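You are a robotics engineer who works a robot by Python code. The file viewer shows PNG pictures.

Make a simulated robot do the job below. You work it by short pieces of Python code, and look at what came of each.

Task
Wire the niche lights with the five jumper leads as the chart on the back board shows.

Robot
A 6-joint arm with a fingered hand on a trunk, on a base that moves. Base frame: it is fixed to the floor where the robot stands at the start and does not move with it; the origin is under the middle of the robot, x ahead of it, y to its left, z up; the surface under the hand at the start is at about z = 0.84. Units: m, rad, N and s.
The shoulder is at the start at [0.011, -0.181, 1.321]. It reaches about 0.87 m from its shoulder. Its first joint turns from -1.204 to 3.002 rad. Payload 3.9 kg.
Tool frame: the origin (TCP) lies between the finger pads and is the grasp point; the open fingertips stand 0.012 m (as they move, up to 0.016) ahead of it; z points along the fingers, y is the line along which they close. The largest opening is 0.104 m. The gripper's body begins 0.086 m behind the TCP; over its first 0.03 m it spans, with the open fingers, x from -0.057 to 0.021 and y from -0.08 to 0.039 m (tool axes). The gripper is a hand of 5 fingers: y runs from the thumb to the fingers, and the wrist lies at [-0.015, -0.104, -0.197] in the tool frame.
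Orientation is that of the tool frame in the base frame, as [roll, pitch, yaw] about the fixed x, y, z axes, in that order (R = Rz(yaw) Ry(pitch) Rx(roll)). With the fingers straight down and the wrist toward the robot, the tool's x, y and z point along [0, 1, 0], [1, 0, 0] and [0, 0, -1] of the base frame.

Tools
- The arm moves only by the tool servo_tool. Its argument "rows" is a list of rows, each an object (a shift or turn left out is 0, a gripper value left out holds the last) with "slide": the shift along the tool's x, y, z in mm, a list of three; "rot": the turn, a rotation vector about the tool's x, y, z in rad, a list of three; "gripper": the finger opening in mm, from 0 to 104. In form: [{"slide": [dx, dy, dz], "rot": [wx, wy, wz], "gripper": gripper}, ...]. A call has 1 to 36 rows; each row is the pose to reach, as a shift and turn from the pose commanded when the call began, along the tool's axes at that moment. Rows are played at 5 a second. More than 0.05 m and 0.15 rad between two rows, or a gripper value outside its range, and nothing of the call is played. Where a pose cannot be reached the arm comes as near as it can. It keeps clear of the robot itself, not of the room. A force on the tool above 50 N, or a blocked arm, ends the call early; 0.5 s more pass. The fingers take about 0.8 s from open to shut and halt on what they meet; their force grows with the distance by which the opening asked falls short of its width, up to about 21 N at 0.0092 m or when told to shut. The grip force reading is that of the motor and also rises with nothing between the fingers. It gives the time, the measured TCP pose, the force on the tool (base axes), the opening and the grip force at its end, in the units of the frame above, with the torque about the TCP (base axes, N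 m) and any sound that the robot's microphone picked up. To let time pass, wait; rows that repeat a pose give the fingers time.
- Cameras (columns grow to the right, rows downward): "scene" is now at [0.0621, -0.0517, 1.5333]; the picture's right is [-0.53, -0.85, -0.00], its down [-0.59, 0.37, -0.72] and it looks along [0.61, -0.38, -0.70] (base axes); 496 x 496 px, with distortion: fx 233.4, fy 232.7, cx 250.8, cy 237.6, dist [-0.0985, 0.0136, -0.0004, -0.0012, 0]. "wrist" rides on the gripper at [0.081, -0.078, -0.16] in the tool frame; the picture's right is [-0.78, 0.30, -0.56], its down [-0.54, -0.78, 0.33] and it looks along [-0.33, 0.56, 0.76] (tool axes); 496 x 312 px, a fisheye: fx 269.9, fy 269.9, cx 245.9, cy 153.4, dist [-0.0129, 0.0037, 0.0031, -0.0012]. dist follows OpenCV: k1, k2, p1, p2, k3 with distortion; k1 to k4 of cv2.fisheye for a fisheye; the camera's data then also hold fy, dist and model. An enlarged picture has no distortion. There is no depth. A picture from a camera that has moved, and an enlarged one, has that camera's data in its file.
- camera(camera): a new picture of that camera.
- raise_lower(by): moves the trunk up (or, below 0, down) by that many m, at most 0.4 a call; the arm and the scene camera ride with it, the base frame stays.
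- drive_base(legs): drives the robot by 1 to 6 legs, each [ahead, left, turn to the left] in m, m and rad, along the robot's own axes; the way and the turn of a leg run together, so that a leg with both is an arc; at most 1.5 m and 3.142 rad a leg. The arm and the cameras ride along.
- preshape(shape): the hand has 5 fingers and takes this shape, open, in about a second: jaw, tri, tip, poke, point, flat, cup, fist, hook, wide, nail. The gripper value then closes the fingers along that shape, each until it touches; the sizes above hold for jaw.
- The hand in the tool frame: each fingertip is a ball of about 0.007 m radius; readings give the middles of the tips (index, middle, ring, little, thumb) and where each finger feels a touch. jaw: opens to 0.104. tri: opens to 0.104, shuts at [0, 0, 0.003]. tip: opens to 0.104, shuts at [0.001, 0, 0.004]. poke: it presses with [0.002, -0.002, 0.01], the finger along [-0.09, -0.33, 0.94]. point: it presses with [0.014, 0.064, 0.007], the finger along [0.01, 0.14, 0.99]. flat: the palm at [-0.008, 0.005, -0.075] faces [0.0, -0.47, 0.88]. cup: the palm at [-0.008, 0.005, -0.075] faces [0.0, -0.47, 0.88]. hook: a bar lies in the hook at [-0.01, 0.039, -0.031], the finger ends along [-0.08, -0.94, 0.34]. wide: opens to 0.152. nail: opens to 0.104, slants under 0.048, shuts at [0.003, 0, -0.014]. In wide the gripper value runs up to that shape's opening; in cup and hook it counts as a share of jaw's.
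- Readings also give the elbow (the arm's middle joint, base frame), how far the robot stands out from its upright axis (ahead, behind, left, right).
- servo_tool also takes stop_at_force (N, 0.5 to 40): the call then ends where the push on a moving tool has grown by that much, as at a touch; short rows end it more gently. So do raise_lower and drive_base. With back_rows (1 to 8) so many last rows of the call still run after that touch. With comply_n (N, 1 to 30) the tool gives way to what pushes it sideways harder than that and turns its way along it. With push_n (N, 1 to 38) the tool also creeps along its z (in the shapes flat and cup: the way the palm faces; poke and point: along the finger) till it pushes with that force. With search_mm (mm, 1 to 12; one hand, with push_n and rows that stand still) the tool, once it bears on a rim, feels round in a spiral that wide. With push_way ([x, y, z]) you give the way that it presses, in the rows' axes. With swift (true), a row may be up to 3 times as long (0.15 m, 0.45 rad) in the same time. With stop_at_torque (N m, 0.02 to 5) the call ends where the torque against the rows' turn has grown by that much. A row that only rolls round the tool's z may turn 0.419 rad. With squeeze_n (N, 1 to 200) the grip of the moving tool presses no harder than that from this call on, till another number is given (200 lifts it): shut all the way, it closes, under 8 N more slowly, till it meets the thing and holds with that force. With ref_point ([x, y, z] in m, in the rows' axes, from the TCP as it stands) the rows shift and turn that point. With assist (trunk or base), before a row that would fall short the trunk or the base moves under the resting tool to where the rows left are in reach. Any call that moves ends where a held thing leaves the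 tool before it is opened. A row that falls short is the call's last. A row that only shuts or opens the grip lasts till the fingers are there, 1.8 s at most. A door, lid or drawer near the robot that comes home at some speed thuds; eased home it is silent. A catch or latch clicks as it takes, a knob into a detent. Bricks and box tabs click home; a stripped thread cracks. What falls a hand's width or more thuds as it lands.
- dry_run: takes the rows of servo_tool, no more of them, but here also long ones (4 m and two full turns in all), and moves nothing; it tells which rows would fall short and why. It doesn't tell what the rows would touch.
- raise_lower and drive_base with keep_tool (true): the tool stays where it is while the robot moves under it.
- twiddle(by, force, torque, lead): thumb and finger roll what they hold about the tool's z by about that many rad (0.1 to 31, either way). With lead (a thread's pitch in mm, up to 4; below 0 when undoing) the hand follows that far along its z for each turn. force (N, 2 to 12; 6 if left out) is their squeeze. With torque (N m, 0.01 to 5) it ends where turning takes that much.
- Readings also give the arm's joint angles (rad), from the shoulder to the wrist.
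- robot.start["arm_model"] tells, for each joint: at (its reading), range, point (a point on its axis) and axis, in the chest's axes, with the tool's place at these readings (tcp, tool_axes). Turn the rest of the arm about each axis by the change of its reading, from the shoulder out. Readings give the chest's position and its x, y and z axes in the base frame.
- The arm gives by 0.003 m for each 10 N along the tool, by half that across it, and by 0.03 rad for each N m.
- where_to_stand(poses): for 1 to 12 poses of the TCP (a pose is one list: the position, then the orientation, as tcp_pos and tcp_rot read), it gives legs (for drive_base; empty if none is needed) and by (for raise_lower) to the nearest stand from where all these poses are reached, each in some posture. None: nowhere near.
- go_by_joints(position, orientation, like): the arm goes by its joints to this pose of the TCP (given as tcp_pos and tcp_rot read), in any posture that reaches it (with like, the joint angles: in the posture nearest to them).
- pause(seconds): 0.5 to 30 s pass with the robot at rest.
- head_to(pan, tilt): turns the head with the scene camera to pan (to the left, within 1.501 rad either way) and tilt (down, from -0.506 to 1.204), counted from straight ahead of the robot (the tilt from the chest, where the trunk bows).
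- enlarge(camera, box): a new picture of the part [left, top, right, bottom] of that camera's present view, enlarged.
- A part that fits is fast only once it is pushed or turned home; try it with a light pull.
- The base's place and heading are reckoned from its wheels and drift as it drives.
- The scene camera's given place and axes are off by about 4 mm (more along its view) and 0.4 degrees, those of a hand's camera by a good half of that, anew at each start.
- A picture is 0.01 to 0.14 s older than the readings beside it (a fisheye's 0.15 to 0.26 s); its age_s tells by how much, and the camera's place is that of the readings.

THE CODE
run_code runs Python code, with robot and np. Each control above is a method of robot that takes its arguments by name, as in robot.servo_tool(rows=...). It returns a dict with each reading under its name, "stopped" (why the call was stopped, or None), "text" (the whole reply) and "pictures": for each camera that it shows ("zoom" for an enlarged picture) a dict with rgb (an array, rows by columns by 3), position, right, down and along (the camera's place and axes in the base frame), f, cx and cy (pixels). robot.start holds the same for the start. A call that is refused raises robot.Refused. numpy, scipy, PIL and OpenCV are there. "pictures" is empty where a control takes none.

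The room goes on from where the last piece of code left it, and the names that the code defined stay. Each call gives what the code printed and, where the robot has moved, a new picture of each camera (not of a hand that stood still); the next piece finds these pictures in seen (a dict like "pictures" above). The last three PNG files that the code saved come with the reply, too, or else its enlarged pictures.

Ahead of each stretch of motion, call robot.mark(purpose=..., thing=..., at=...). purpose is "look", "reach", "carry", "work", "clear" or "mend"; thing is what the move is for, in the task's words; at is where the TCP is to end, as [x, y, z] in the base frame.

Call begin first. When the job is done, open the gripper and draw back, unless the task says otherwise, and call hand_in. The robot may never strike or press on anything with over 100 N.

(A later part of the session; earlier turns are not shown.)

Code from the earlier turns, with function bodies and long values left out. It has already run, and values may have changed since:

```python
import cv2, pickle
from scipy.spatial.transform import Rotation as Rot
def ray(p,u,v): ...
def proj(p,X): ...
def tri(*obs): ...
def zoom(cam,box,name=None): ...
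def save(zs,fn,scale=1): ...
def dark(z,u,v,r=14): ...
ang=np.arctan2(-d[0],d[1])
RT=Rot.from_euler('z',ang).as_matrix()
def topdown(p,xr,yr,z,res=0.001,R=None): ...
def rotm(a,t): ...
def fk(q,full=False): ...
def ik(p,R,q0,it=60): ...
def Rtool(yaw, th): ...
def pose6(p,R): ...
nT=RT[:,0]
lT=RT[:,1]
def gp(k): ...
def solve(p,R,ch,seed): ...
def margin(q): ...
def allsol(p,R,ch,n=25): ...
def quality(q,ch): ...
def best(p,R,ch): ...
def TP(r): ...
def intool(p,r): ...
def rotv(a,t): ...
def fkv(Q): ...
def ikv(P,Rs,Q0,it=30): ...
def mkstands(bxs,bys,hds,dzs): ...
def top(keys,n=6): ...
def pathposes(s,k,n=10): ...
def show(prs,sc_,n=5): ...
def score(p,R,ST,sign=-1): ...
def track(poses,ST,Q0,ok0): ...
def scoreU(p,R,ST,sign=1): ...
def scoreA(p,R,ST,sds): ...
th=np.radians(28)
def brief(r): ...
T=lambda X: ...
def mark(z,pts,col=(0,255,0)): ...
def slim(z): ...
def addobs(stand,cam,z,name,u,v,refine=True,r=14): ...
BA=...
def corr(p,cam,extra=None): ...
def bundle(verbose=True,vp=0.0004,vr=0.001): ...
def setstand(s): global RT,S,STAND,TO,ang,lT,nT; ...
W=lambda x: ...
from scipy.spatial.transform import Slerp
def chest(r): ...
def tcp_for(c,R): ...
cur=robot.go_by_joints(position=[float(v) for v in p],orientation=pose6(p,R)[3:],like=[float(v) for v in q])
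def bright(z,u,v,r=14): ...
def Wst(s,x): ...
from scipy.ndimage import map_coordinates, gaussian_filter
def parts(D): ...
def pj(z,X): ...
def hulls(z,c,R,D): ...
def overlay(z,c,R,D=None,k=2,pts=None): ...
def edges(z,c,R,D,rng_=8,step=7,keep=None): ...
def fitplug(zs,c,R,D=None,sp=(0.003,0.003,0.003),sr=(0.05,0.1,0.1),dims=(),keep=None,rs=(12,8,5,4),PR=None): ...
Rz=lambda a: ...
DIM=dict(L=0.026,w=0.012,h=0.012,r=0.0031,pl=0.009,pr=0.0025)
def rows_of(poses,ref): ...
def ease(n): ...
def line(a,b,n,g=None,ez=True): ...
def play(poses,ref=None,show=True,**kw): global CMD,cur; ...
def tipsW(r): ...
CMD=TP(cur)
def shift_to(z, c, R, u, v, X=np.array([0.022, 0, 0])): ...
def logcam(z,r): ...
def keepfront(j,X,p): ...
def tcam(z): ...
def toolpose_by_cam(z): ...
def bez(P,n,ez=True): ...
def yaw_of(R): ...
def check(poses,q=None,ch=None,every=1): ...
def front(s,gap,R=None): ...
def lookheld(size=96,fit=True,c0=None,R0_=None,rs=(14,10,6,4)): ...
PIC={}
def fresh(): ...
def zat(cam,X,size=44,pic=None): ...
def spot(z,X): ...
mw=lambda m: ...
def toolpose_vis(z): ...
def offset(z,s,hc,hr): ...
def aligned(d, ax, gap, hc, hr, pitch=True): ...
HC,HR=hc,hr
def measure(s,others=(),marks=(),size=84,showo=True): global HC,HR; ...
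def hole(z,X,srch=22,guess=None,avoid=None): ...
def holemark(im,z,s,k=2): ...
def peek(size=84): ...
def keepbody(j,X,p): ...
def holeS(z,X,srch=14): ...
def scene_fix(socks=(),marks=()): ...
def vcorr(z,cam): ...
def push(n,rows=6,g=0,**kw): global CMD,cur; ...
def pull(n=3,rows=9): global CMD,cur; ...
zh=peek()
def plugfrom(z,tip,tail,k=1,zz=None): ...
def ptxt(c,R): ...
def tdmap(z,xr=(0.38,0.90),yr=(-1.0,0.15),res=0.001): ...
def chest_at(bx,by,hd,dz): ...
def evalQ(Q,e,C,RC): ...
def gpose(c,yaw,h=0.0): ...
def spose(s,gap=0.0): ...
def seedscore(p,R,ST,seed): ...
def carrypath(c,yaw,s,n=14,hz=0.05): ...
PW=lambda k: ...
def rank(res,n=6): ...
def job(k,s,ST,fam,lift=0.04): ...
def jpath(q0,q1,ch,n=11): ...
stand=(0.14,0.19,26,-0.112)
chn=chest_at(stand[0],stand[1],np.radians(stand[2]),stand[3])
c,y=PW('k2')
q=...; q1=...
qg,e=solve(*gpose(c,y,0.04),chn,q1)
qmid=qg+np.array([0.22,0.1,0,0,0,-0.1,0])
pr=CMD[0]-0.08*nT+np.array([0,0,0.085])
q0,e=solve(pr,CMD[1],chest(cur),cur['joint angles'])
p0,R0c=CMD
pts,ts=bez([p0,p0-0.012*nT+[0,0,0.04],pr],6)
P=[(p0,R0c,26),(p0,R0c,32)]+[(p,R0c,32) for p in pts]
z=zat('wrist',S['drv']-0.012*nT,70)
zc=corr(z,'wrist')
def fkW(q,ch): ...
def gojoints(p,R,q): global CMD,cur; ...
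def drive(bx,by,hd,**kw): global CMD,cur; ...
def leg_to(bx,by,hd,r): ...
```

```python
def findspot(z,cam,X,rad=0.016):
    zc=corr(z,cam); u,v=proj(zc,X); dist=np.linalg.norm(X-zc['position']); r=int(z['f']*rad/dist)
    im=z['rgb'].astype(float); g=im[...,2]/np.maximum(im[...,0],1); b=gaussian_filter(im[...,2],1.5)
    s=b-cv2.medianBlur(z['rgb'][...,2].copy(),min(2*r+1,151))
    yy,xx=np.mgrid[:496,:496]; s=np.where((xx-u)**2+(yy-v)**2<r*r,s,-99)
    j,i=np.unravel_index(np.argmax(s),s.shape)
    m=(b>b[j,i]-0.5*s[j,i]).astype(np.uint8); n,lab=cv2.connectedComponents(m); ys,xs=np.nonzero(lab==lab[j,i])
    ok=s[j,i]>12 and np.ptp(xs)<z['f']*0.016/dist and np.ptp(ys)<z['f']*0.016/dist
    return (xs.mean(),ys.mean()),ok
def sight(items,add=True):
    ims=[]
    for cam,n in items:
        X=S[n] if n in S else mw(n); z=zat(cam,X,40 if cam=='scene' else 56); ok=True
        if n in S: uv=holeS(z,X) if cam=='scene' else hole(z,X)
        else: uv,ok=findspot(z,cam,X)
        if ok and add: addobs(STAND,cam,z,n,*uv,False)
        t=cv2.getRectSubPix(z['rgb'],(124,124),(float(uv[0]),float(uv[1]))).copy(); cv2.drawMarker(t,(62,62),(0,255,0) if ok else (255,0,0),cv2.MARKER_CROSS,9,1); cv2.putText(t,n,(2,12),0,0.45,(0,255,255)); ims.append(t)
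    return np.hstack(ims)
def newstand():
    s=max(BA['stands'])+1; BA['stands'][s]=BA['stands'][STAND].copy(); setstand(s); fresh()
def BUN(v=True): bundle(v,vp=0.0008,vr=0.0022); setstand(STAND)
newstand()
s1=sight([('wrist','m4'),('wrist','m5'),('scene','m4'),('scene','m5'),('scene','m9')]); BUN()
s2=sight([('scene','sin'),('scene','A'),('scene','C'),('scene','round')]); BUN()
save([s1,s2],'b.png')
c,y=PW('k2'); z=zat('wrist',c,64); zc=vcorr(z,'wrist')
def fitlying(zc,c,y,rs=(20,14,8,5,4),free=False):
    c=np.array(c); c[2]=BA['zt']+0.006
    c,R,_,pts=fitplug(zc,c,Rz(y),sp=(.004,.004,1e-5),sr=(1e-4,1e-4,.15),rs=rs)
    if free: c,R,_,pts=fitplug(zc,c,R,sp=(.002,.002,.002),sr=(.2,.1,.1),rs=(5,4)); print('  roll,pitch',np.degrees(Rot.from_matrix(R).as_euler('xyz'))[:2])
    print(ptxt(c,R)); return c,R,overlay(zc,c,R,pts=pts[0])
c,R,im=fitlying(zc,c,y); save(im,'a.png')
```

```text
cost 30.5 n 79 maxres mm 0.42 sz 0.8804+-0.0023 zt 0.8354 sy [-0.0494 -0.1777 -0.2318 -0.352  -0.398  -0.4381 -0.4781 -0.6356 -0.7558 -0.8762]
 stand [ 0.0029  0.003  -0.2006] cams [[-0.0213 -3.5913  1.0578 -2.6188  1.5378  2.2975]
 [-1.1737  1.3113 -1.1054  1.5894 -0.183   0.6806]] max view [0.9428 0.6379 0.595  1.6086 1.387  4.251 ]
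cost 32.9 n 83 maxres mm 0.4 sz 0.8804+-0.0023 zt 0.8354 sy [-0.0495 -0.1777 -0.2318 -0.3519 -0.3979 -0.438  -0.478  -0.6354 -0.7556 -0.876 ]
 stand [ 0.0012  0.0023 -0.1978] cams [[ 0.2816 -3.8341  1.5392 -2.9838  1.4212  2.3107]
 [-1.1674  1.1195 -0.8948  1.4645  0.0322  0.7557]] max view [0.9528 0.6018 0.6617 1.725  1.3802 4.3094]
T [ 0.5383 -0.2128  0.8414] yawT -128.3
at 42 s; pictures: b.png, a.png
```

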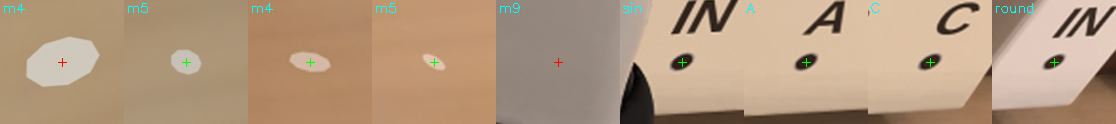

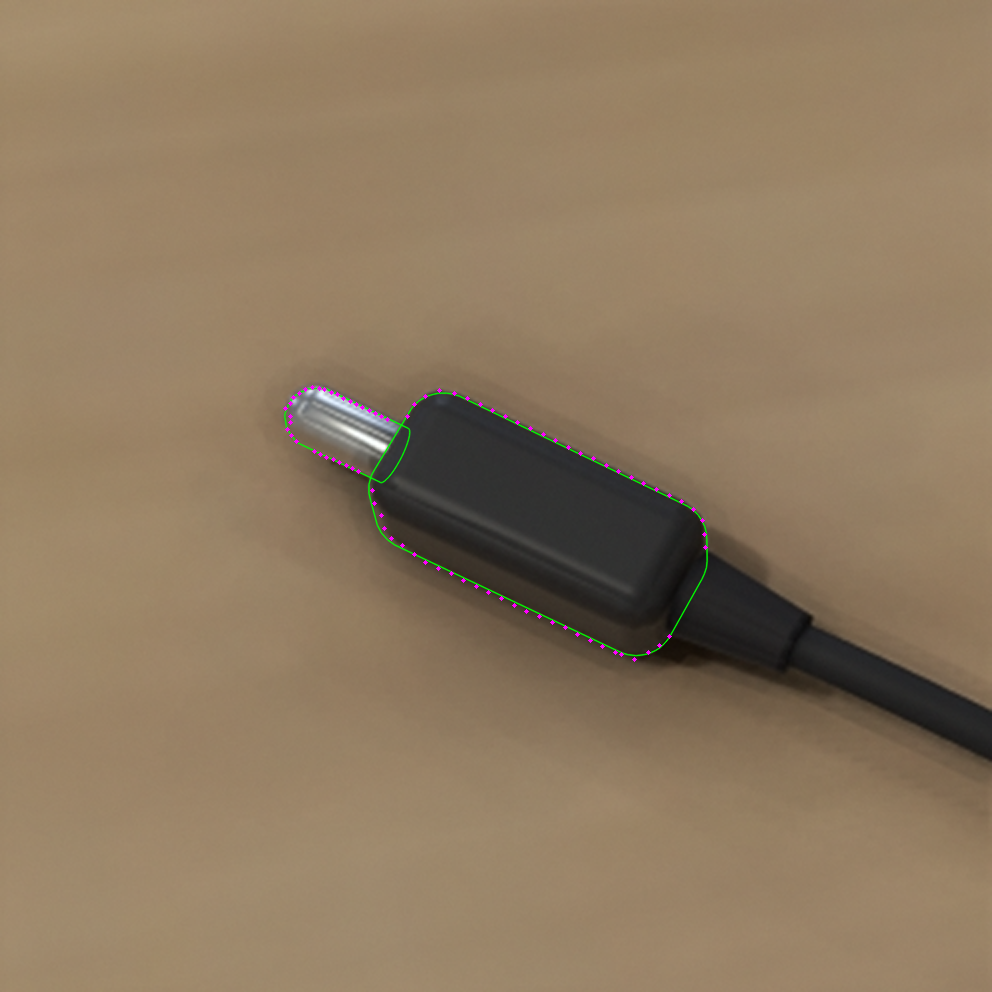

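```python
GOFF=np.array([-0.0002,-0.002,0.0098])
def gpose(c,yaw,h=0.0):
    R=Rtool(yaw,th); p=c-R@GOFF; p[2]=0.8518+h; return p,R
def curve(ctrl,R0_,R1_,n,g=None,rend=0.85,rstart=0.0):
    pts,ts=bez(ctrl,n); sl=Slerp([0,1],Rot.from_matrix([R0_,R1_]))
    return [(p,sl(float(np.clip((t-rstart)/(rend-rstart),0,1))).as_matrix(),g) for p,t in zip(pts,ts)]
plug_c,plug_R=c,R; gy=yaw_of(R)
CMD=toolpose_by_cam(PIC['wrist']); pe,Re=gpose(c,gy,0.0035)
p0=CMD[0]
P=curve([p0,p0+(pe-p0)*np.array([0.5,0.5,0.35]),pe+[0,0,0.035],pe],CMD[1],Re,10,30,0.8)
check(P); dr=robot.dry_run(rows=rows_of(P,CMD)); print(dr['text'])
if 'every row is in reach' in dr['text']:
    play(P)
    def lookgrasp():
        global plug_c,plug_R
        fresh(); z=zat('wrist',plug_c,80); logcam(z,cur); zc=corr(z,'wrist')
        c,R,_,pts=fitplug(zc,plug_c,plug_R,sp=(.004,.004,.002),sr=(.1,.05,.1),rs=(24,16,10,6,4))
        p,Rt=toolpose_by_cam(z); ct=Rt.T@(c-p); e=ct-GOFF; er=Rtool(0,th)@e
        print('plug',ptxt(c,R),'in tool',ct*1000,'to go fwd,left,up',er*1000,'yaw err',np.degrees(yaw_of(R)-yaw_of(Rt)+np.pi)%360-180,'roll,pitch',np.degrees(Rot.from_matrix(R).as_euler('xyz'))[:2])
        save(overlay(zc,c,R,pts=pts[0]),'a.png'); plug_c,plug_R=c,R
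        return er,(yaw_of(R)-yaw_of(Rt)+np.pi)%(2*np.pi)-np.pi
    er,ey=lookgrasp()
```

```text
margins [0.37, 0.34, 0.3, 0.26, 0.26, 0.29, 0.33, 0.26, 0.22, 0.19] end q [-0.96  1.86  0.    1.16 -0.83  1.55  0.71] step 0.022 0.056
every row is in reach
fingertips at the last pose, as now bent (base frame): [[0.472, -0.29, 0.853], [0.514, -0.29, 0.894], [0.53, -0.28, 0.894], [0.54, -0.273, 0.894], [0.503, -0.326, 0.854]]
t 44.1 stop None tcp [ 0.4878 -0.3074  0.8555] T [ 0.538  -0.208   0.8555] rot [-3.139, -0.492, -2.437] F [-0.3, -0.5, 0.5] M [-0.01, 0.06, 0.02] open 0.0273 gf 0.0 
 q [-0.922, 1.838, 0.0, 1.183, -0.869, 1.562, 0.74] base [0.1676, 0.1688, 0.257] chest [0.1579, 0.1643, 1.2076] tips [0.0005, 0.0226, 0.0047] [0.0003, -0.0218, 0.0027]
  joints allow a turn about the tool's z of: [0.175, -2.443]
  err mm [-1.4958  0.1077  0.2   ] mrad [-4.0134  0.2553  1.5081]
plug T [ 0.5379 -0.2128  0.8423] yawT -138.4 in tool [-1.8497 -4.3872 13.3812] to go fwd,left,up [ 0.2247  2.3872 -3.9365] yaw err -10.1123962525117 roll,pitch [1.1784 3.3188]
at 44 s; pictures: scene, wrist, a.png
```

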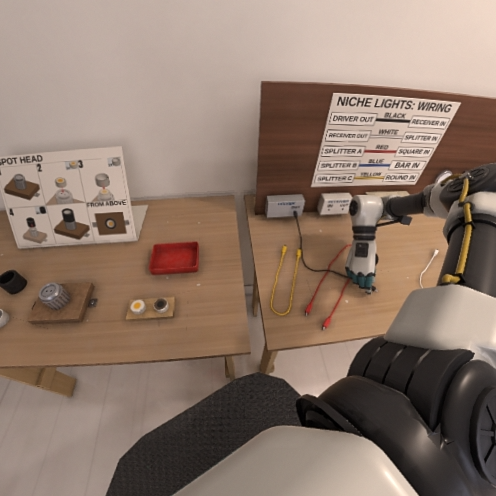

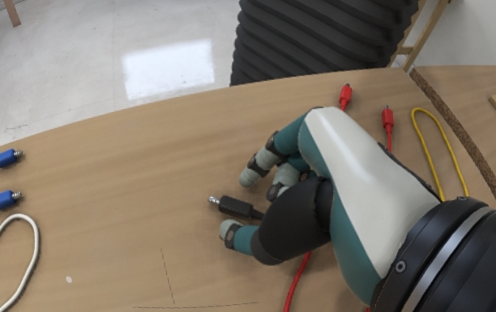

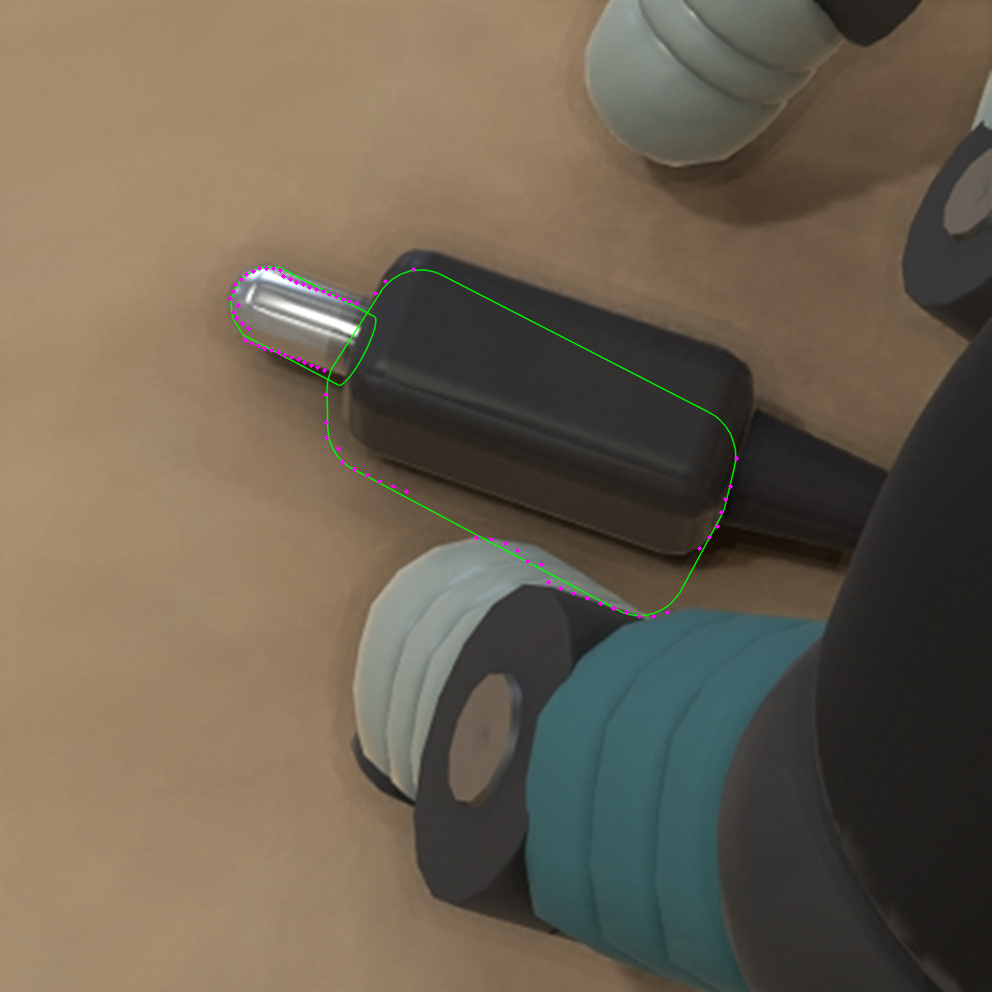

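```python
def silpts(z,c,R,keep=None,step=6):
    H=hulls(z,c,R,DIM); PP=parts(DIM); P=[];N=[]
    for j,(uv,h) in enumerate(H):
        oth=H[1-j][0].astype(np.float32); cen=uv.mean(0); acc=0
        for i in range(len(uv)):
            a,b=uv[i],uv[(i+1)%len(uv)]; L=np.linalg.norm(b-a)
            if L<1e-6: continue
            n=np.array([b[1]-a[1],a[0]-b[0]])/L; n*=np.sign(n@(a-cen))
            while acc<L:
                t=acc/L; acc+=step if j==0 else step*0.6; p=a+(b-a)*t
                if cv2.pointPolygonTest(oth,(float(p[0]),float(p[1])),True)>-4: continue
                X=PP[j][h[i]]*(1-t)+PP[j][h[(i+1)%len(uv)]]*t
                if keep and not keep(j,X,p): continue
                P.append(p);N.append(n)
            acc-=L
    return np.array(P),np.array(N)
def coarse(z,c,R,rng_=40,yaws=(-6,-3,0,3,6),keep=None,axis=None):
    img=gaussian_filter(np.log(z['rgb'].astype(float)+12),(1.6,1.6,0)); gy_,gx_=np.gradient(img,axis=(0,1)); best=(-1,)
    G=np.stack(np.meshgrid(np.arange(-rng_,rng_+1,2),np.arange(-rng_,rng_+1,2)),-1).reshape(-1,2)
    for yw in yaws:
        Rr=R@Rz(np.radians(yw)); P,N=silpts(z,c,Rr,keep)
        U=np.clip(np.round(G[:,None,0]+P[:,0]).astype(int),0,495);V=np.clip(np.round(G[:,None,1]+P[:,1]).astype(int),0,495)
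        gn=np.linalg.norm(gx_[V,U]*N[:,0,None]+gy_[V,U]*N[:,1,None],axis=2); gt=np.linalg.norm(-gx_[V,U]*N[:,1,None]+gy_[V,U]*N[:,0,None],axis=2)
        s=np.clip(gn-1.5*gt,0,0.06).mean(1); k=np.argmax(s)
        if s[k]>best[0]: best=(s[k],G[k],Rr)
    u=pj(z,c[None])[0]+best[1]; return shift_to(z,c,best[2],*u,X=np.zeros(3)),best[2]
def lookgrasp():
    global plug_c,plug_R
    fresh(); z=zat('wrist',plug_c,80); zc=corr(z,'wrist')
    c,R=coarse(zc,plug_c,plug_R)
    c,R,_,pts=fitplug(zc,c,R,sp=(.003,.003,.002),sr=(.1,.05,.1),rs=(6,5,4))
    p,Rt=toolpose_by_cam(z); ct=Rt.T@(c-p); e=ct-GOFF; er=Rtool(0,th)@e; ey=(yaw_of(R)-yaw_of(Rt)+np.pi)%(2*np.pi)-np.pi
    print('plug',ptxt(c,R),'in tool',ct*1000,'to go fwd,left,up',er*1000,'yaw err',np.degrees(ey),'roll,pitch',np.degrees(Rot.from_matrix(R).as_euler('xyz'))[:2])
    save(overlay(zc,c,R,pts=pts[0]),'a.png'); plug_c,plug_R=c,R
    return er,ey
plug_c,plug_R=c,R
er,ey=lookgrasp()
```

```text
plug T [ 0.5358 -0.2108  0.8422] yawT -128.3 in tool [-2.1877 -1.5527 13.3772] to go fwd,left,up [-0.0756 -0.4473 -4.0917] yaw err -0.029314463499366752 roll,pitch [7.1074 1.0832]
at 44 s; pictures: a.png
```

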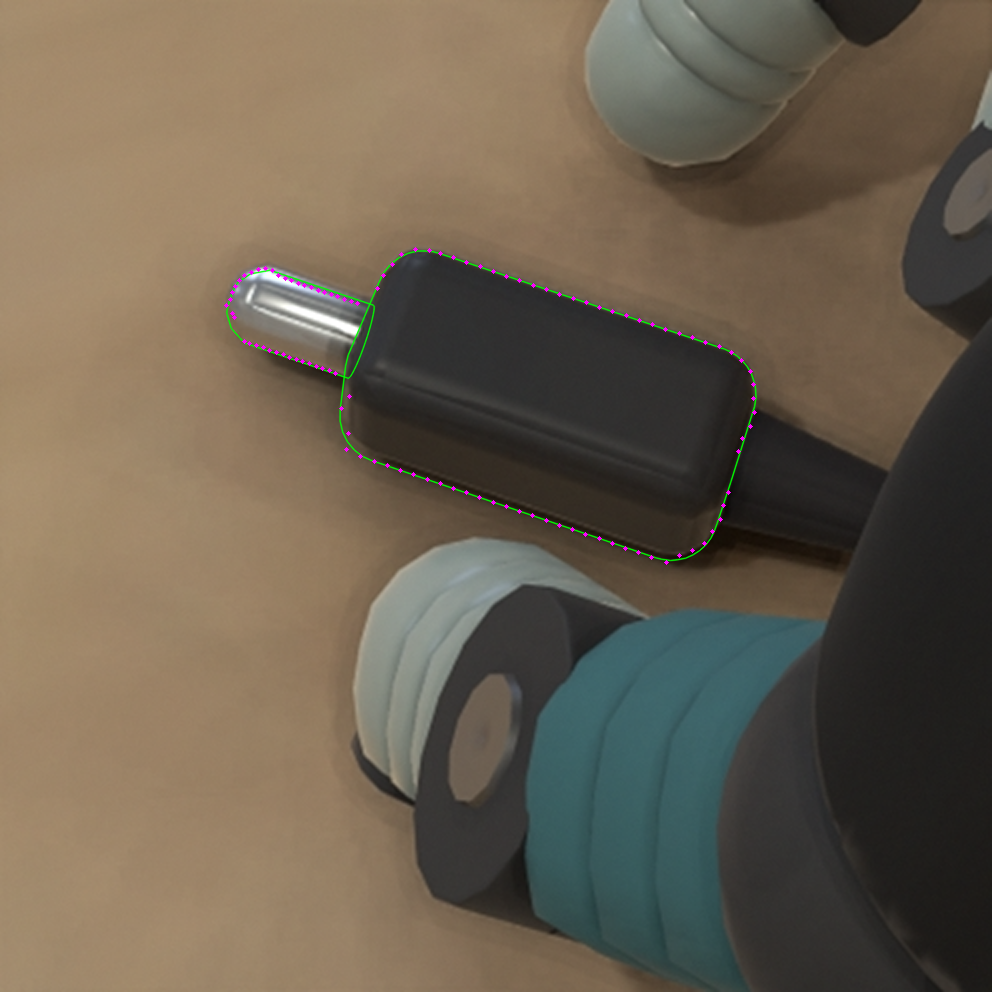

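```python
def grasp(er,ey,g=30,extra=0.0035):
    global HC,HR
    p0,R0c=CMD; Ry=Rz(yaw_of(R0c)); Rn=Rz(ey)@R0c if abs(ey)>0.015 else R0c
    lat=Ry@np.array([er[0],er[1],0])
    zs=np.arange(0.0015,-er[2]+extra,0.001)
    play([(p0+lat*min(1,(i+1)/2)-[0,0,dz],Rn,g) for i,dz in enumerate(zs)],stop_at_force=1.8)
    p0,R0c=CMD
    play([(p0,R0c,0),(p0,R0c,0)])
    HC=GOFF.copy(); HR=Rtool(0,th).T
    fresh(); zh,HC,HR,im=lookheld(); save(im,'a.png')
def lookheld(size=96,rs=(6,5,4),rng_=26,sp=(.002,.001,.001)):
    p,R=toolpose_by_cam(PIC['wrist']); z=zat('wrist',p+R@(HC+0.012*HR[:,0]),size); zt_=tcam(z)
    c,Rr=coarse(zt_,HC,HR,rng_,(-8,-6,-4,-2,0,2,4,6,8),keepfront)
    c,Rr,_,pts=fitplug(zt_,c,Rr,sp=sp,sr=(0.05,0.06,.06),rs=rs,keep=keepfront)
    e=Rot.from_matrix(Rtool(0,th)@Rr).as_euler('xyz')
    print('held c',c*1000,'tip',(c+0.022*Rr[:,0])*1000,'roll,pitch,yaw deg',np.degrees(e))
    return z,c,Rr,overlay(zt_,c,Rr,pts=pts[0])
grasp(er,ey)
```

```text
t 45.6 stop stopped in row 5: the force on the tool changed by as much as was asked; the commanded pose now lies on the row's line, as far along as the tool got tcp [ 0.489  -0.3062  0.8516] T [ 0.5389 -0.2066  0.8516] rot [-3.139, -0.492, -2.437] F [-1.4, 0.3, 0.8] M [-0.01, -0.02, -0.03] open 0.0298 gf 0.0 
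 q [-0.949, 1.85, 0.0, 1.176, -0.846, 1.548, 0.728] base [0.1676, 0.1688, 0.257] chest [0.1576, 0.1645, 1.2076] tips [-0.0001, 0.0215, 0.0037] [0.0002, -0.0227, 0.0029]
  touch: [-, -, -, -, [-0.0054, -0.0243, 0.0123]] | joints allow a turn about the tool's z of: [0.175, -2.443] | stopped in row 5: the force on the tool changed by as much as was asked; the commanded pose now lies on the row's line, as far along as the tool got
  err mm [-0.251   1.1835  3.8   ] mrad [-4.0134  0.2553  1.5081]
t 47.4 stop None tcp [ 0.4889 -0.3063  0.8515] T [ 0.5389 -0.2067  0.8515] rot [-3.139, -0.492, -2.437] F [-0.1, -0.1, 1.2] M [0.02, 0.02, -0.03] open 0.0062 gf 9.1 
 q [-0.948, 1.85, 0.0, 1.178, -0.848, 1.548, 0.73] base [0.1676, 0.1688, 0.257] chest [0.1577, 0.1644, 1.2076] tips [0.0031, 0.01, 0.0036] [-0.0001, -0.0116, 0.0023]
  mean force: [0.28, -0.38, 1.55] | touch: [[0.0021, 0.0055, 0.004], -, -, -, [-0.0001, -0.0059, 0.0036]] | joints allow a turn about the tool's z of: [0.175, -2.443]
  err mm [-0.0784 -0.1177 -0.1   ] mrad [0. 0. 0.]
held c [ 0.2188 -0.0332  9.195 ] tip [19.0299 -3.2087 20.1521] roll,pitch,yaw deg [-0.4606  2.1968  8.3053]
at 48 s; pictures: scene, wrist, a.png
```

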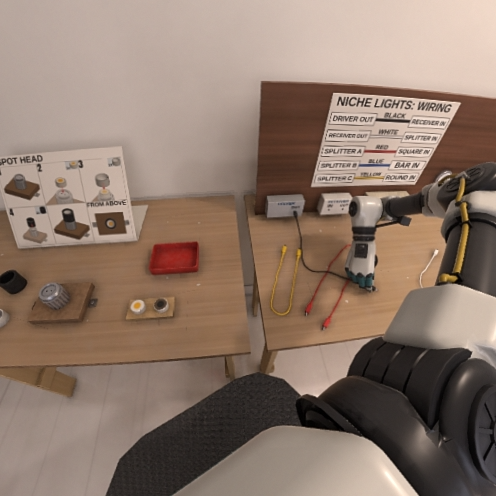

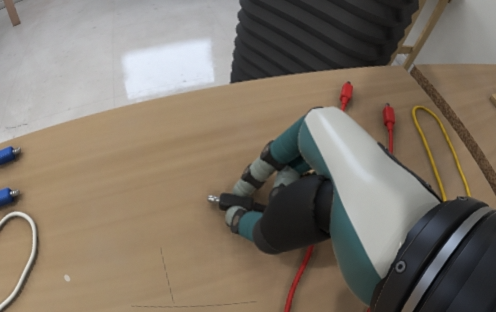

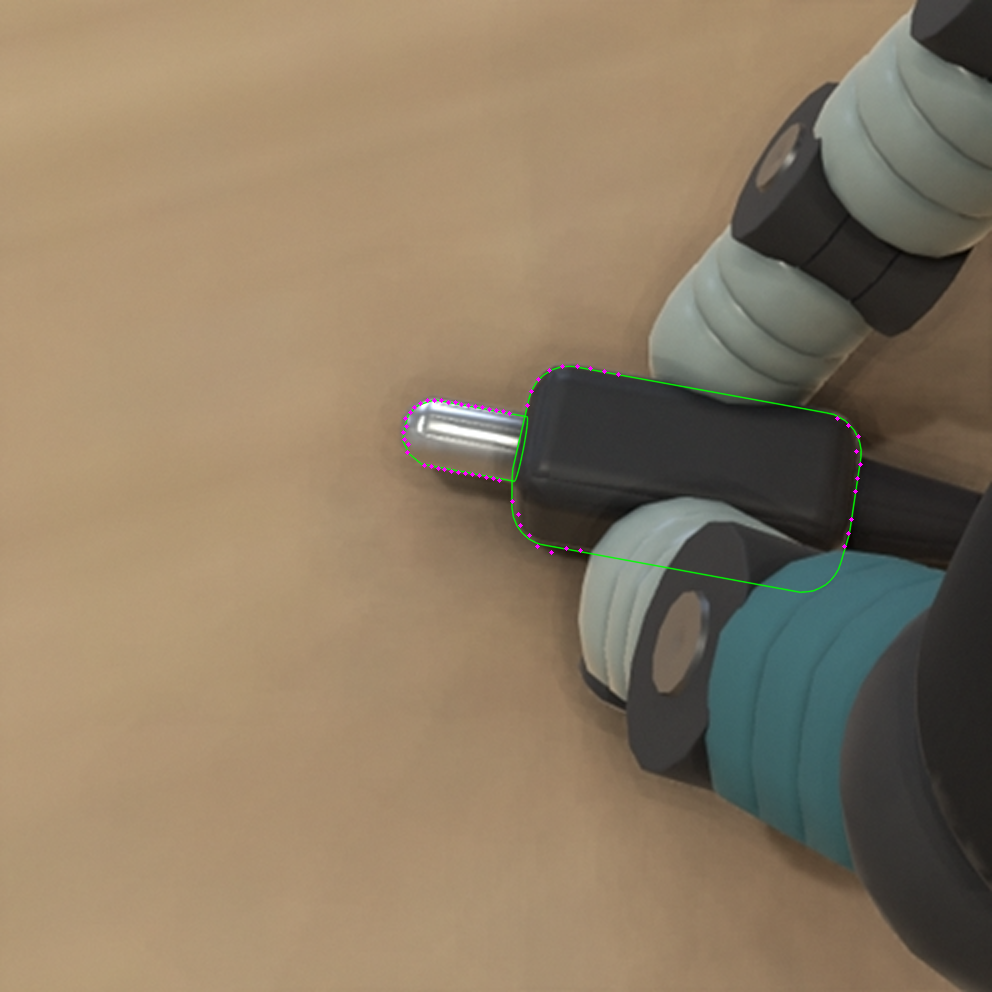

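```python
def carry_poses(s,gap=0.012,n=None,hz=0.05,dyaw=None,turn=None,lead=0.08,first=None,rend=0.95):
    p0,R0c=CMD; y0=yaw_of(R0c)
    hy=Rot.from_matrix(Rtool(0,th)@HR).as_euler('xyz')[2] if dyaw is None else dyaw
    y1=ang-hy; dy=(y1-y0+np.pi)%(2*np.pi)-np.pi if turn is None else (y1-y0)%(2*np.pi*np.sign(turn))
    Re=Rtool(y1,th); tipt=HC+0.022*(Rtool(0,th).T@Rz(hy)[:,0])
    pe=S[s]-gap*nT-Re@tipt-np.array([0,0,0.0005])
    ctrl=[p0,p0+[0,0,hz]+(first if first is not None else 0),pe-lead*nT+[0,0,0.008],pe]
    n=n or int(np.ceil(max(abs(dy)*1.4/0.14/(rend-0.03),np.linalg.norm(pe-p0)*1.6/0.045,8)))
    pts,ts=bez(ctrl,n)
    return [(p,Rtool(y0+dy*np.clip((t-0.03)/(rend-0.03),0,1),th),0) for p,t in zip(pts,ts)]
def tryplay(P,**kw):
    check(P); dr=robot.dry_run(rows=rows_of(P,CMD))['text']
    if 'every row is in reach' in dr: play(P,**kw); return True
    print(dr); return False
P=carry_poses('rin',dyaw=np.radians(5))
check(P+[(P[-1][0]+0.03*nT,P[-1][1])])
robot.mark(purpose='carry',thing='black lead plug to RECEIVER IN',at=[float(v) for v in P[-1][0]])
def measure(s,items,size=96):
    global HC,HR,zh
    fresh(); zh,hc,hr,im=lookheld(size,sp=(.002,.001,.0007))
    uv=hole(zh,S[s],30); addobs(STAND,'wrist',zh,s,*uv,False)
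    strip=sight([('wrist',n) for n in items]); BUN()
    HC,HR=hc,hr
    im=holemark(overlay(tcam(zh),hc,hr),zh,s); cv2.drawMarker(im,(int(2*uv[0]+1),int(2*uv[1]+1)),(255,0,255),cv2.MARKER_TILTED_CROSS,7,1)
    strip=np.pad(strip,((0,0),(0,992-strip.shape[1]),(0,0)))
    save(np.vstack([im[150:850],strip]),'a.png')
    return offset(zh,s,hc,hr)
if tryplay(P): d,ax=measure('rin',['rout','sin','A','m9','m4'])
```

```text
margins [0.16, 0.18, 0.2, 0.23, 0.25, 0.26, 0.27, 0.27, 0.27, 0.26, 0.26, 0.25, 0.24, 0.24, 0.24, 0.23, 0.23, 0.23, 0.23, 0.24, 0.24, 0.23, 0.21, 0.19, 0.1] end q [-1.06  2.31  0.    1.1  -1.57  0.78 -0.51] step 0.03 0.133
margins [0.16, 0.18, 0.2, 0.23, 0.25, 0.26, 0.27, 0.27, 0.27, 0.26, 0.26, 0.25, 0.24, 0.24, 0.24, 0.23, 0.23, 0.23, 0.23, 0.24, 0.24, 0.23, 0.21, 0.19] end q [-0.96  2.26  0.    1.26 -1.73  0.83 -0.39] step 0.02 0.133
t 52.9 stop None tcp [ 0.7557 -0.3299  0.8885] T [ 0.8051 -0.1774  0.8885] rot [3.141, -0.484, -0.289] F [-0.1, 0.3, -0.5] M [0.01, 0.01, -0.01] open 0.0045 gf 9.5 
 q [-0.93, 2.257, 0.0, 1.295, -1.751, 0.859, -0.37] base [0.1676, 0.1688, 0.257] chest [0.1597, 0.1647, 1.2073] tips [0.0008, 0.0111, 0.0047] [0.001, -0.011, 0.0023]
  touch: [[0.0011, 0.0061, 0.0035], -, -, -, [0.0008, -0.0057, 0.0029]] | joints allow a turn about the tool's z of: [1.222, -1.047]
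  err mm [-0.9182 -0.0885  0.5375] mrad [-0.1038  4.7202 -4.1614]
held c [1.0032 0.041  9.3824] tip [20.5689  0.5317 19.4294] roll,pitch,yaw deg [-1.0629 -0.8193 -1.2782]
cost 39.1 n 87 maxres mm 0.39 sz 0.8806+-0.0022 zt 0.8356 sy [-0.0496 -0.1777 -0.2317 -0.3518 -0.3977 -0.4377 -0.4778 -0.635  -0.7551 -0.8753]
 stand [-0.0004  0.0029 -0.1977] cams [[ 0.2926 -4.0676  1.9386 -3.3911  1.667   2.4592]
 [-1.3445  0.6423 -0.5772  1.0127 -0.1464  0.9667]] max view [1.1992 0.8852 0.7365 1.8014 1.7395 4.2829]
hole - tip (ahead,left,up) mm [10.2632  3.5488  0.6638] plug axis yaw,pitch-up deg [-6.4629  0.6183]
at 53 s; pictures: scene, wrist, a.png
```

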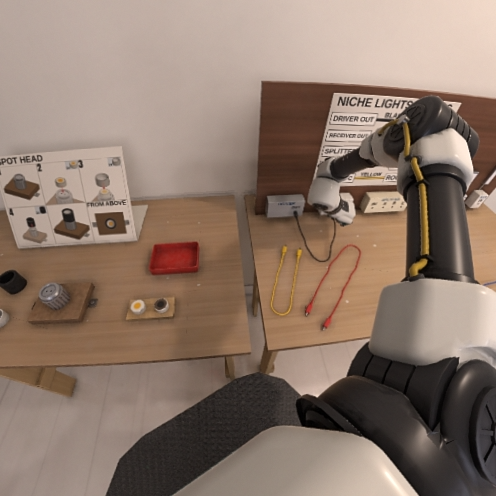

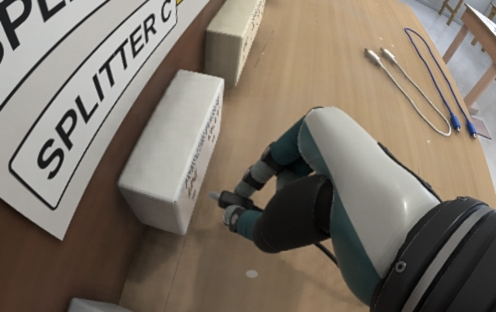

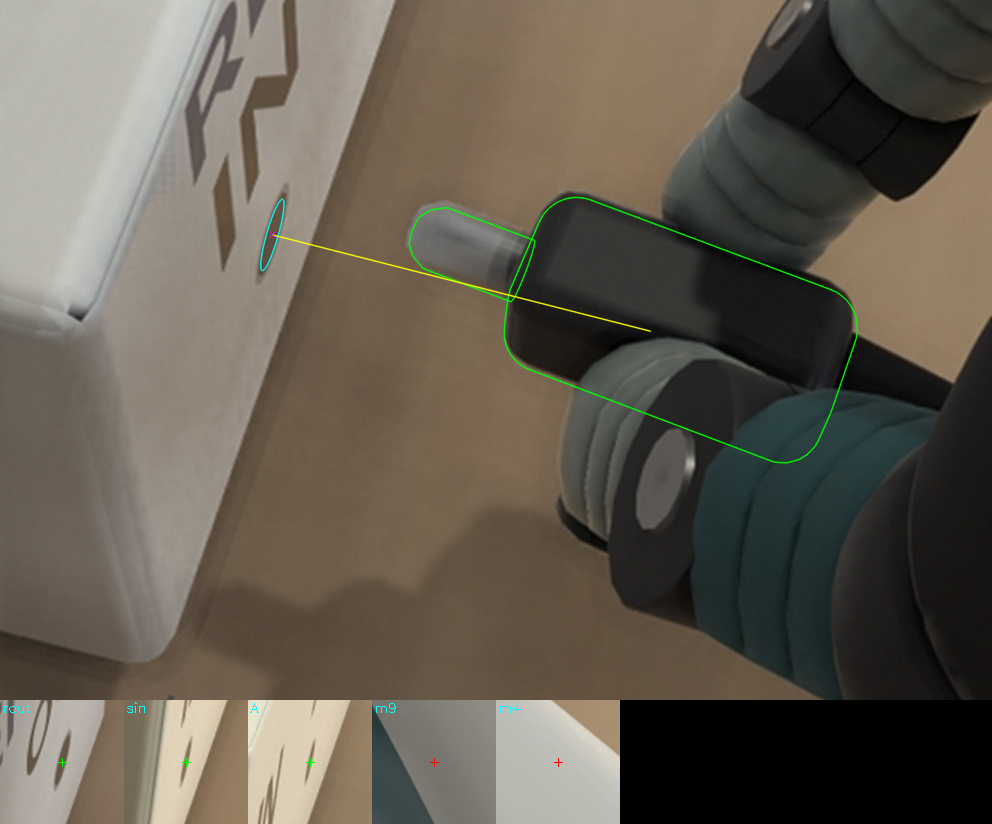

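```python
def measure(s,items,size=96):
    global HC,HR,zh
    fresh(); p,R=toolpose_by_cam(PIC['wrist']); zh=zat('wrist',p+R@(HC+0.012*HR[:,0]),size)
    uv=hole(zh,S[s],30); addobs(STAND,'wrist',zh,s,*uv,False)
    strip=sight([('wrist',n) for n in items]); BUN()
    zh,hc,hr,im=lookheld(size,sp=(.002,.001,.0007)); HC,HR=hc,hr
    im=holemark(overlay(tcam(zh),hc,hr),zh,s); cv2.drawMarker(im,(int(2*uv[0]+1),int(2*uv[1]+1)),(255,0,255),cv2.MARKER_TILTED_CROSS,7,1)
    strip=np.pad(strip,((0,0),(0,992-strip.shape[1]),(0,0)))
    save(np.vstack([im[150:850],strip]),'a.png')
    return offset(zh,s,hc,hr)
zh,HC,HR,im=lookheld(96,sp=(.002,.001,.0007)); d,ax=offset(zh,'rin',HC,HR)
tg=aligned(d,ax,0.003,HC,HR,pitch=False)
P=line(CMD,tg,4,0); check(P+[(tg[0]+0.022*nT,tg[1])])
if tryplay(P): d,ax=measure('rin',['rout','sin','A'])
```

```text
held c [1.2755 0.3707 9.5651] tip [20.8535  1.0365 19.578 ] roll,pitch,yaw deg [-1.3542 -0.9129 -1.7345]
hole - tip (ahead,left,up) mm [9.9891 4.0805 0.6634] plug axis yaw,pitch-up deg [-6.9194  0.711 ]
margins [0.21, 0.22, 0.23, 0.23, 0.16] end q [-0.99  2.26  0.    1.18 -1.71  0.72 -0.52] step 0.022 0.038
margins [0.21, 0.22, 0.23, 0.23] end q [-0.92  2.22  0.    1.29 -1.84  0.77 -0.43] step 0.002 0.038
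t 54.0 stop None tcp [ 0.7627 -0.332   0.8877] T [ 0.814  -0.1785  0.8877] rot [-3.138, -0.484, -0.168] F [-0.7, 0.1, 0.0] M [0.0, 0.01, 0.0] open 0.0045 gf 9.5 
 q [-0.897, 2.217, 0.0, 1.312, -1.843, 0.792, -0.431] base [0.1676, 0.1688, 0.257] chest [0.1595, 0.1645, 1.2073] tips [0.0008, 0.0111, 0.0047] [0.001, -0.011, 0.0023]
  touch: [[0.001, 0.0057, 0.0042], -, -, -, [0.001, -0.006, 0.003]] | joints allow a turn about the tool's z of: [1.222, -0.873]
  err mm [-0.416  -1.5263 -0.926 ] mrad [ 3.0268  4.7899 -1.972 ]
cost 48.3 n 91 maxres mm 0.36 sz 0.8808+-0.0022 zt 0.8358 sy [-0.0496 -0.1777 -0.2317 -0.3518 -0.3977 -0.4378 -0.4778 -0.6351 -0.7552 -0.8754]
 stand [-0.0014  0.0014 -0.1954] cams [[ 0.4927 -3.8978  1.7736 -3.2918  1.4254  1.9501]
 [-1.4155  0.7461 -0.8137  1.054   0.1131  1.2077]] max view [1.2627 0.855  0.7002 1.9261 2.4906 4.7218]
held c [1.1733 0.3786 9.776 ] tip [20.8906  0.9184 19.5197] roll,pitch,yaw deg [-1.4368 -1.7022 -1.4066]
hole - tip (ahead,left,up) mm [3.2729 1.5784 0.7568] plug axis yaw,pitch-up deg [0.0472 1.3843]
at 54 s; pictures: scene, wrist, a.png
```

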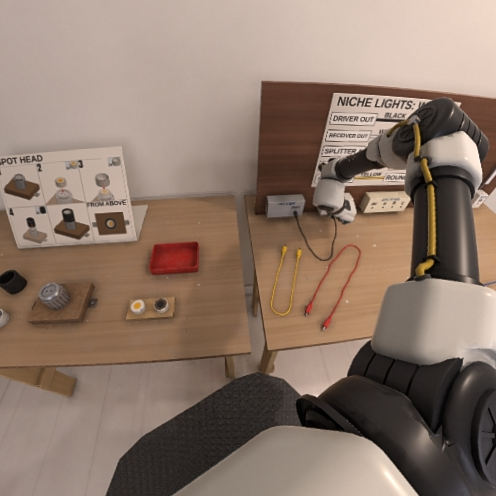

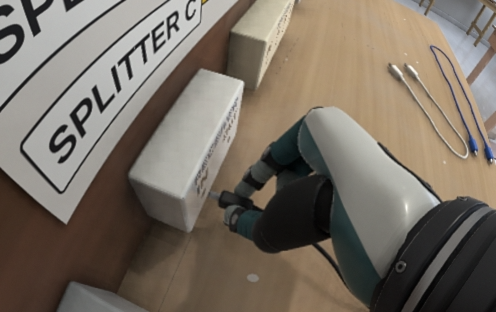

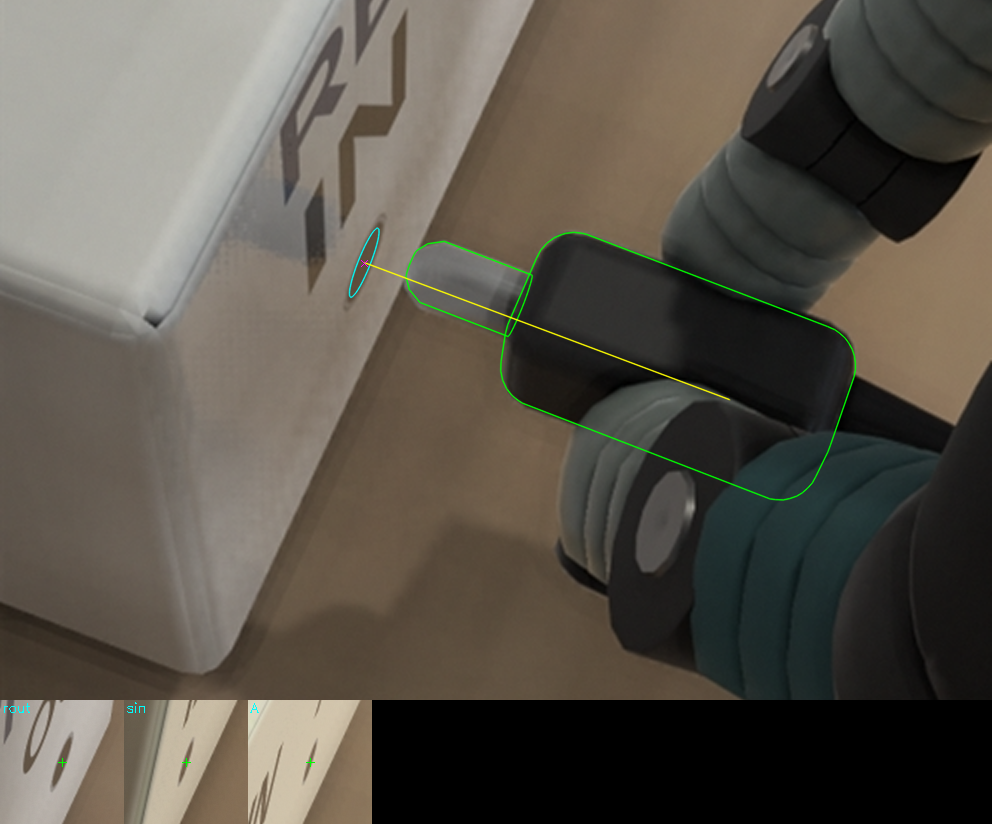

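```python
def enter(s,left,up,gap,what):
    p0,R0c=CMD; lat=left*lT+np.array([0,0,up])
    P=[(p0+lat+0.0005*nT,R0c,0)]+[(p0+lat+x*nT,R0c,0) for x in np.arange(0.002,gap+0.0095,0.0015)]
    robot.mark(purpose='work',thing=what,at=[float(v) for v in p0+lat+(gap+0.009)*nT])
    pb=TP(cur)[0]
    play(P,stop_at_force=5.0); print('moved',RT.T@(TP(cur)[0]-pb)*1000,'F',RT.T@cur['wrist_force'])
    return peek()
zh=enter('rin',0.0015,0.0012,d[0],'black lead plug into RECEIVER IN')
```

```text
t 56.0 stop stopped in row 7: the force on the tool changed by as much as was asked; the commanded pose now lies on the row's line, as far along as the tool got tcp [ 0.7704 -0.3327  0.8901] T [ 0.822  -0.1779  0.8901] rot [-3.14, -0.484, -0.167] F [-2.0, -2.1, 0.4] M [-0.02, -0.02, -0.08] open 0.0055 gf 18.9 
 q [-0.915, 2.234, 0.0, 1.285, -1.806, 0.78, -0.452] base [0.1676, 0.1688, 0.257] chest [0.1592, 0.1645, 1.2073] tips [0.001, 0.0105, 0.0037] [-0.0001, -0.0096, 0.0032]
  touch: [[0.0012, 0.0074, 0.0042], -, -, -, [0.0005, -0.0048, 0.0029]] | joints allow a turn about the tool's z of: [1.222, -0.873] | stopped in row 7: the force on the tool changed by as much as was asked; the commanded pose now lies on the row's line, as far along as the tool got
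  err mm [-5.2301 -2.217   0.274 ] mrad [ 1.2679  4.732  -1.9068]
moved [7.6894 0.8084 2.4   ] F [-1.5542 -2.4484  0.4   ]
at 56 s; pictures: scene, wrist, a.png
```

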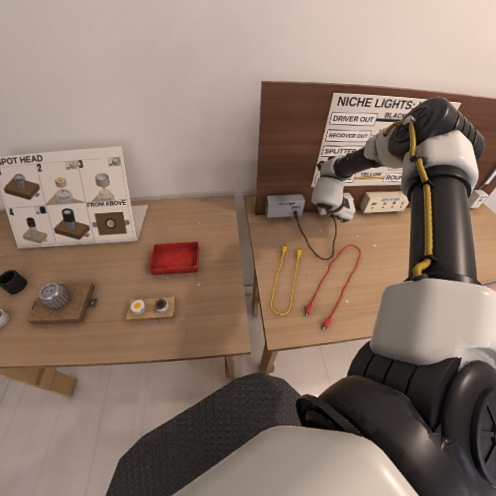

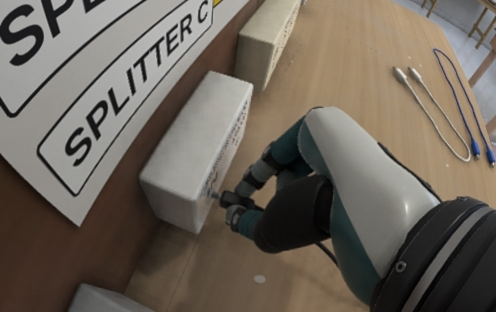

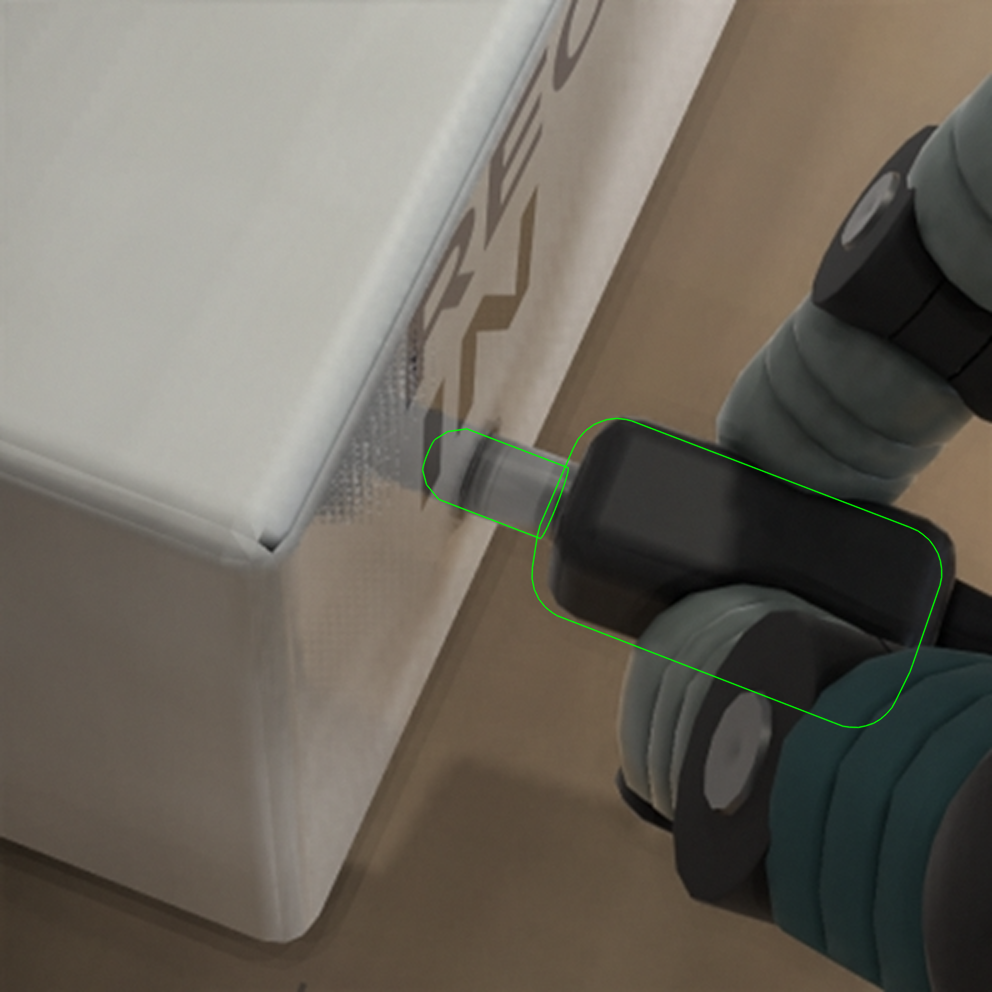

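```python
def push(n=20,rows=9,left=0.0,up=0.0):
    global cur,CMD
    p0,R0c=CMD; pb=TP(cur)[0]; sl=[float(v) for v in R0c.T@(left*lT+np.array([0,0,up]))*1000]
    cur=robot.servo_tool(rows=[{'slide':sl,'gripper':0}]*rows,push_n=n,push_way=[float(v) for v in R0c.T@nT])
    brief(cur); CMD=TP(cur); print('moved',RT.T@(TP(cur)[0]-pb)*1000,'F',RT.T@cur['wrist_force'])
    return 'snap' in cur['text']
def home(**kw):
    ok=push(**kw); z1=peek(); 
    if ok:
        pull(2.5,9); z2=peek(); save([z1,z2],'a.png',1.5)
home(left=-0.0007)
```

```text
t 58.1 stop None tcp [ 0.7742 -0.3349  0.8921] T [ 0.8262 -0.1793  0.8921] rot [-3.14, -0.476, -0.174] F [-17.6, 1.7, 1.5] M [0.05, 0.01, -0.04] open 0.0051 gf 21.3 
 q [-0.951, 2.253, 0.0, 1.223, -1.733, 0.757, -0.511] base [0.1675, 0.1688, 0.257] chest [0.1541, 0.1644, 1.2062] tips [0.001, 0.0105, 0.0037] [-0.0027, -0.0095, 0.0013]
  mean force: [-14.09, 1.38, 1.45] | touch: [[0.0004, 0.0069, 0.0041], -, -, -, [-0.0033, -0.0049, 0.0017]] | joints allow a turn about the tool's z of: [0.873, -0.873]
moved [ 4.1548 -1.4203  2.    ] F [-17.5951  -1.7497   1.5   ]
at 58 s; pictures: scene, wrist, a.png
```

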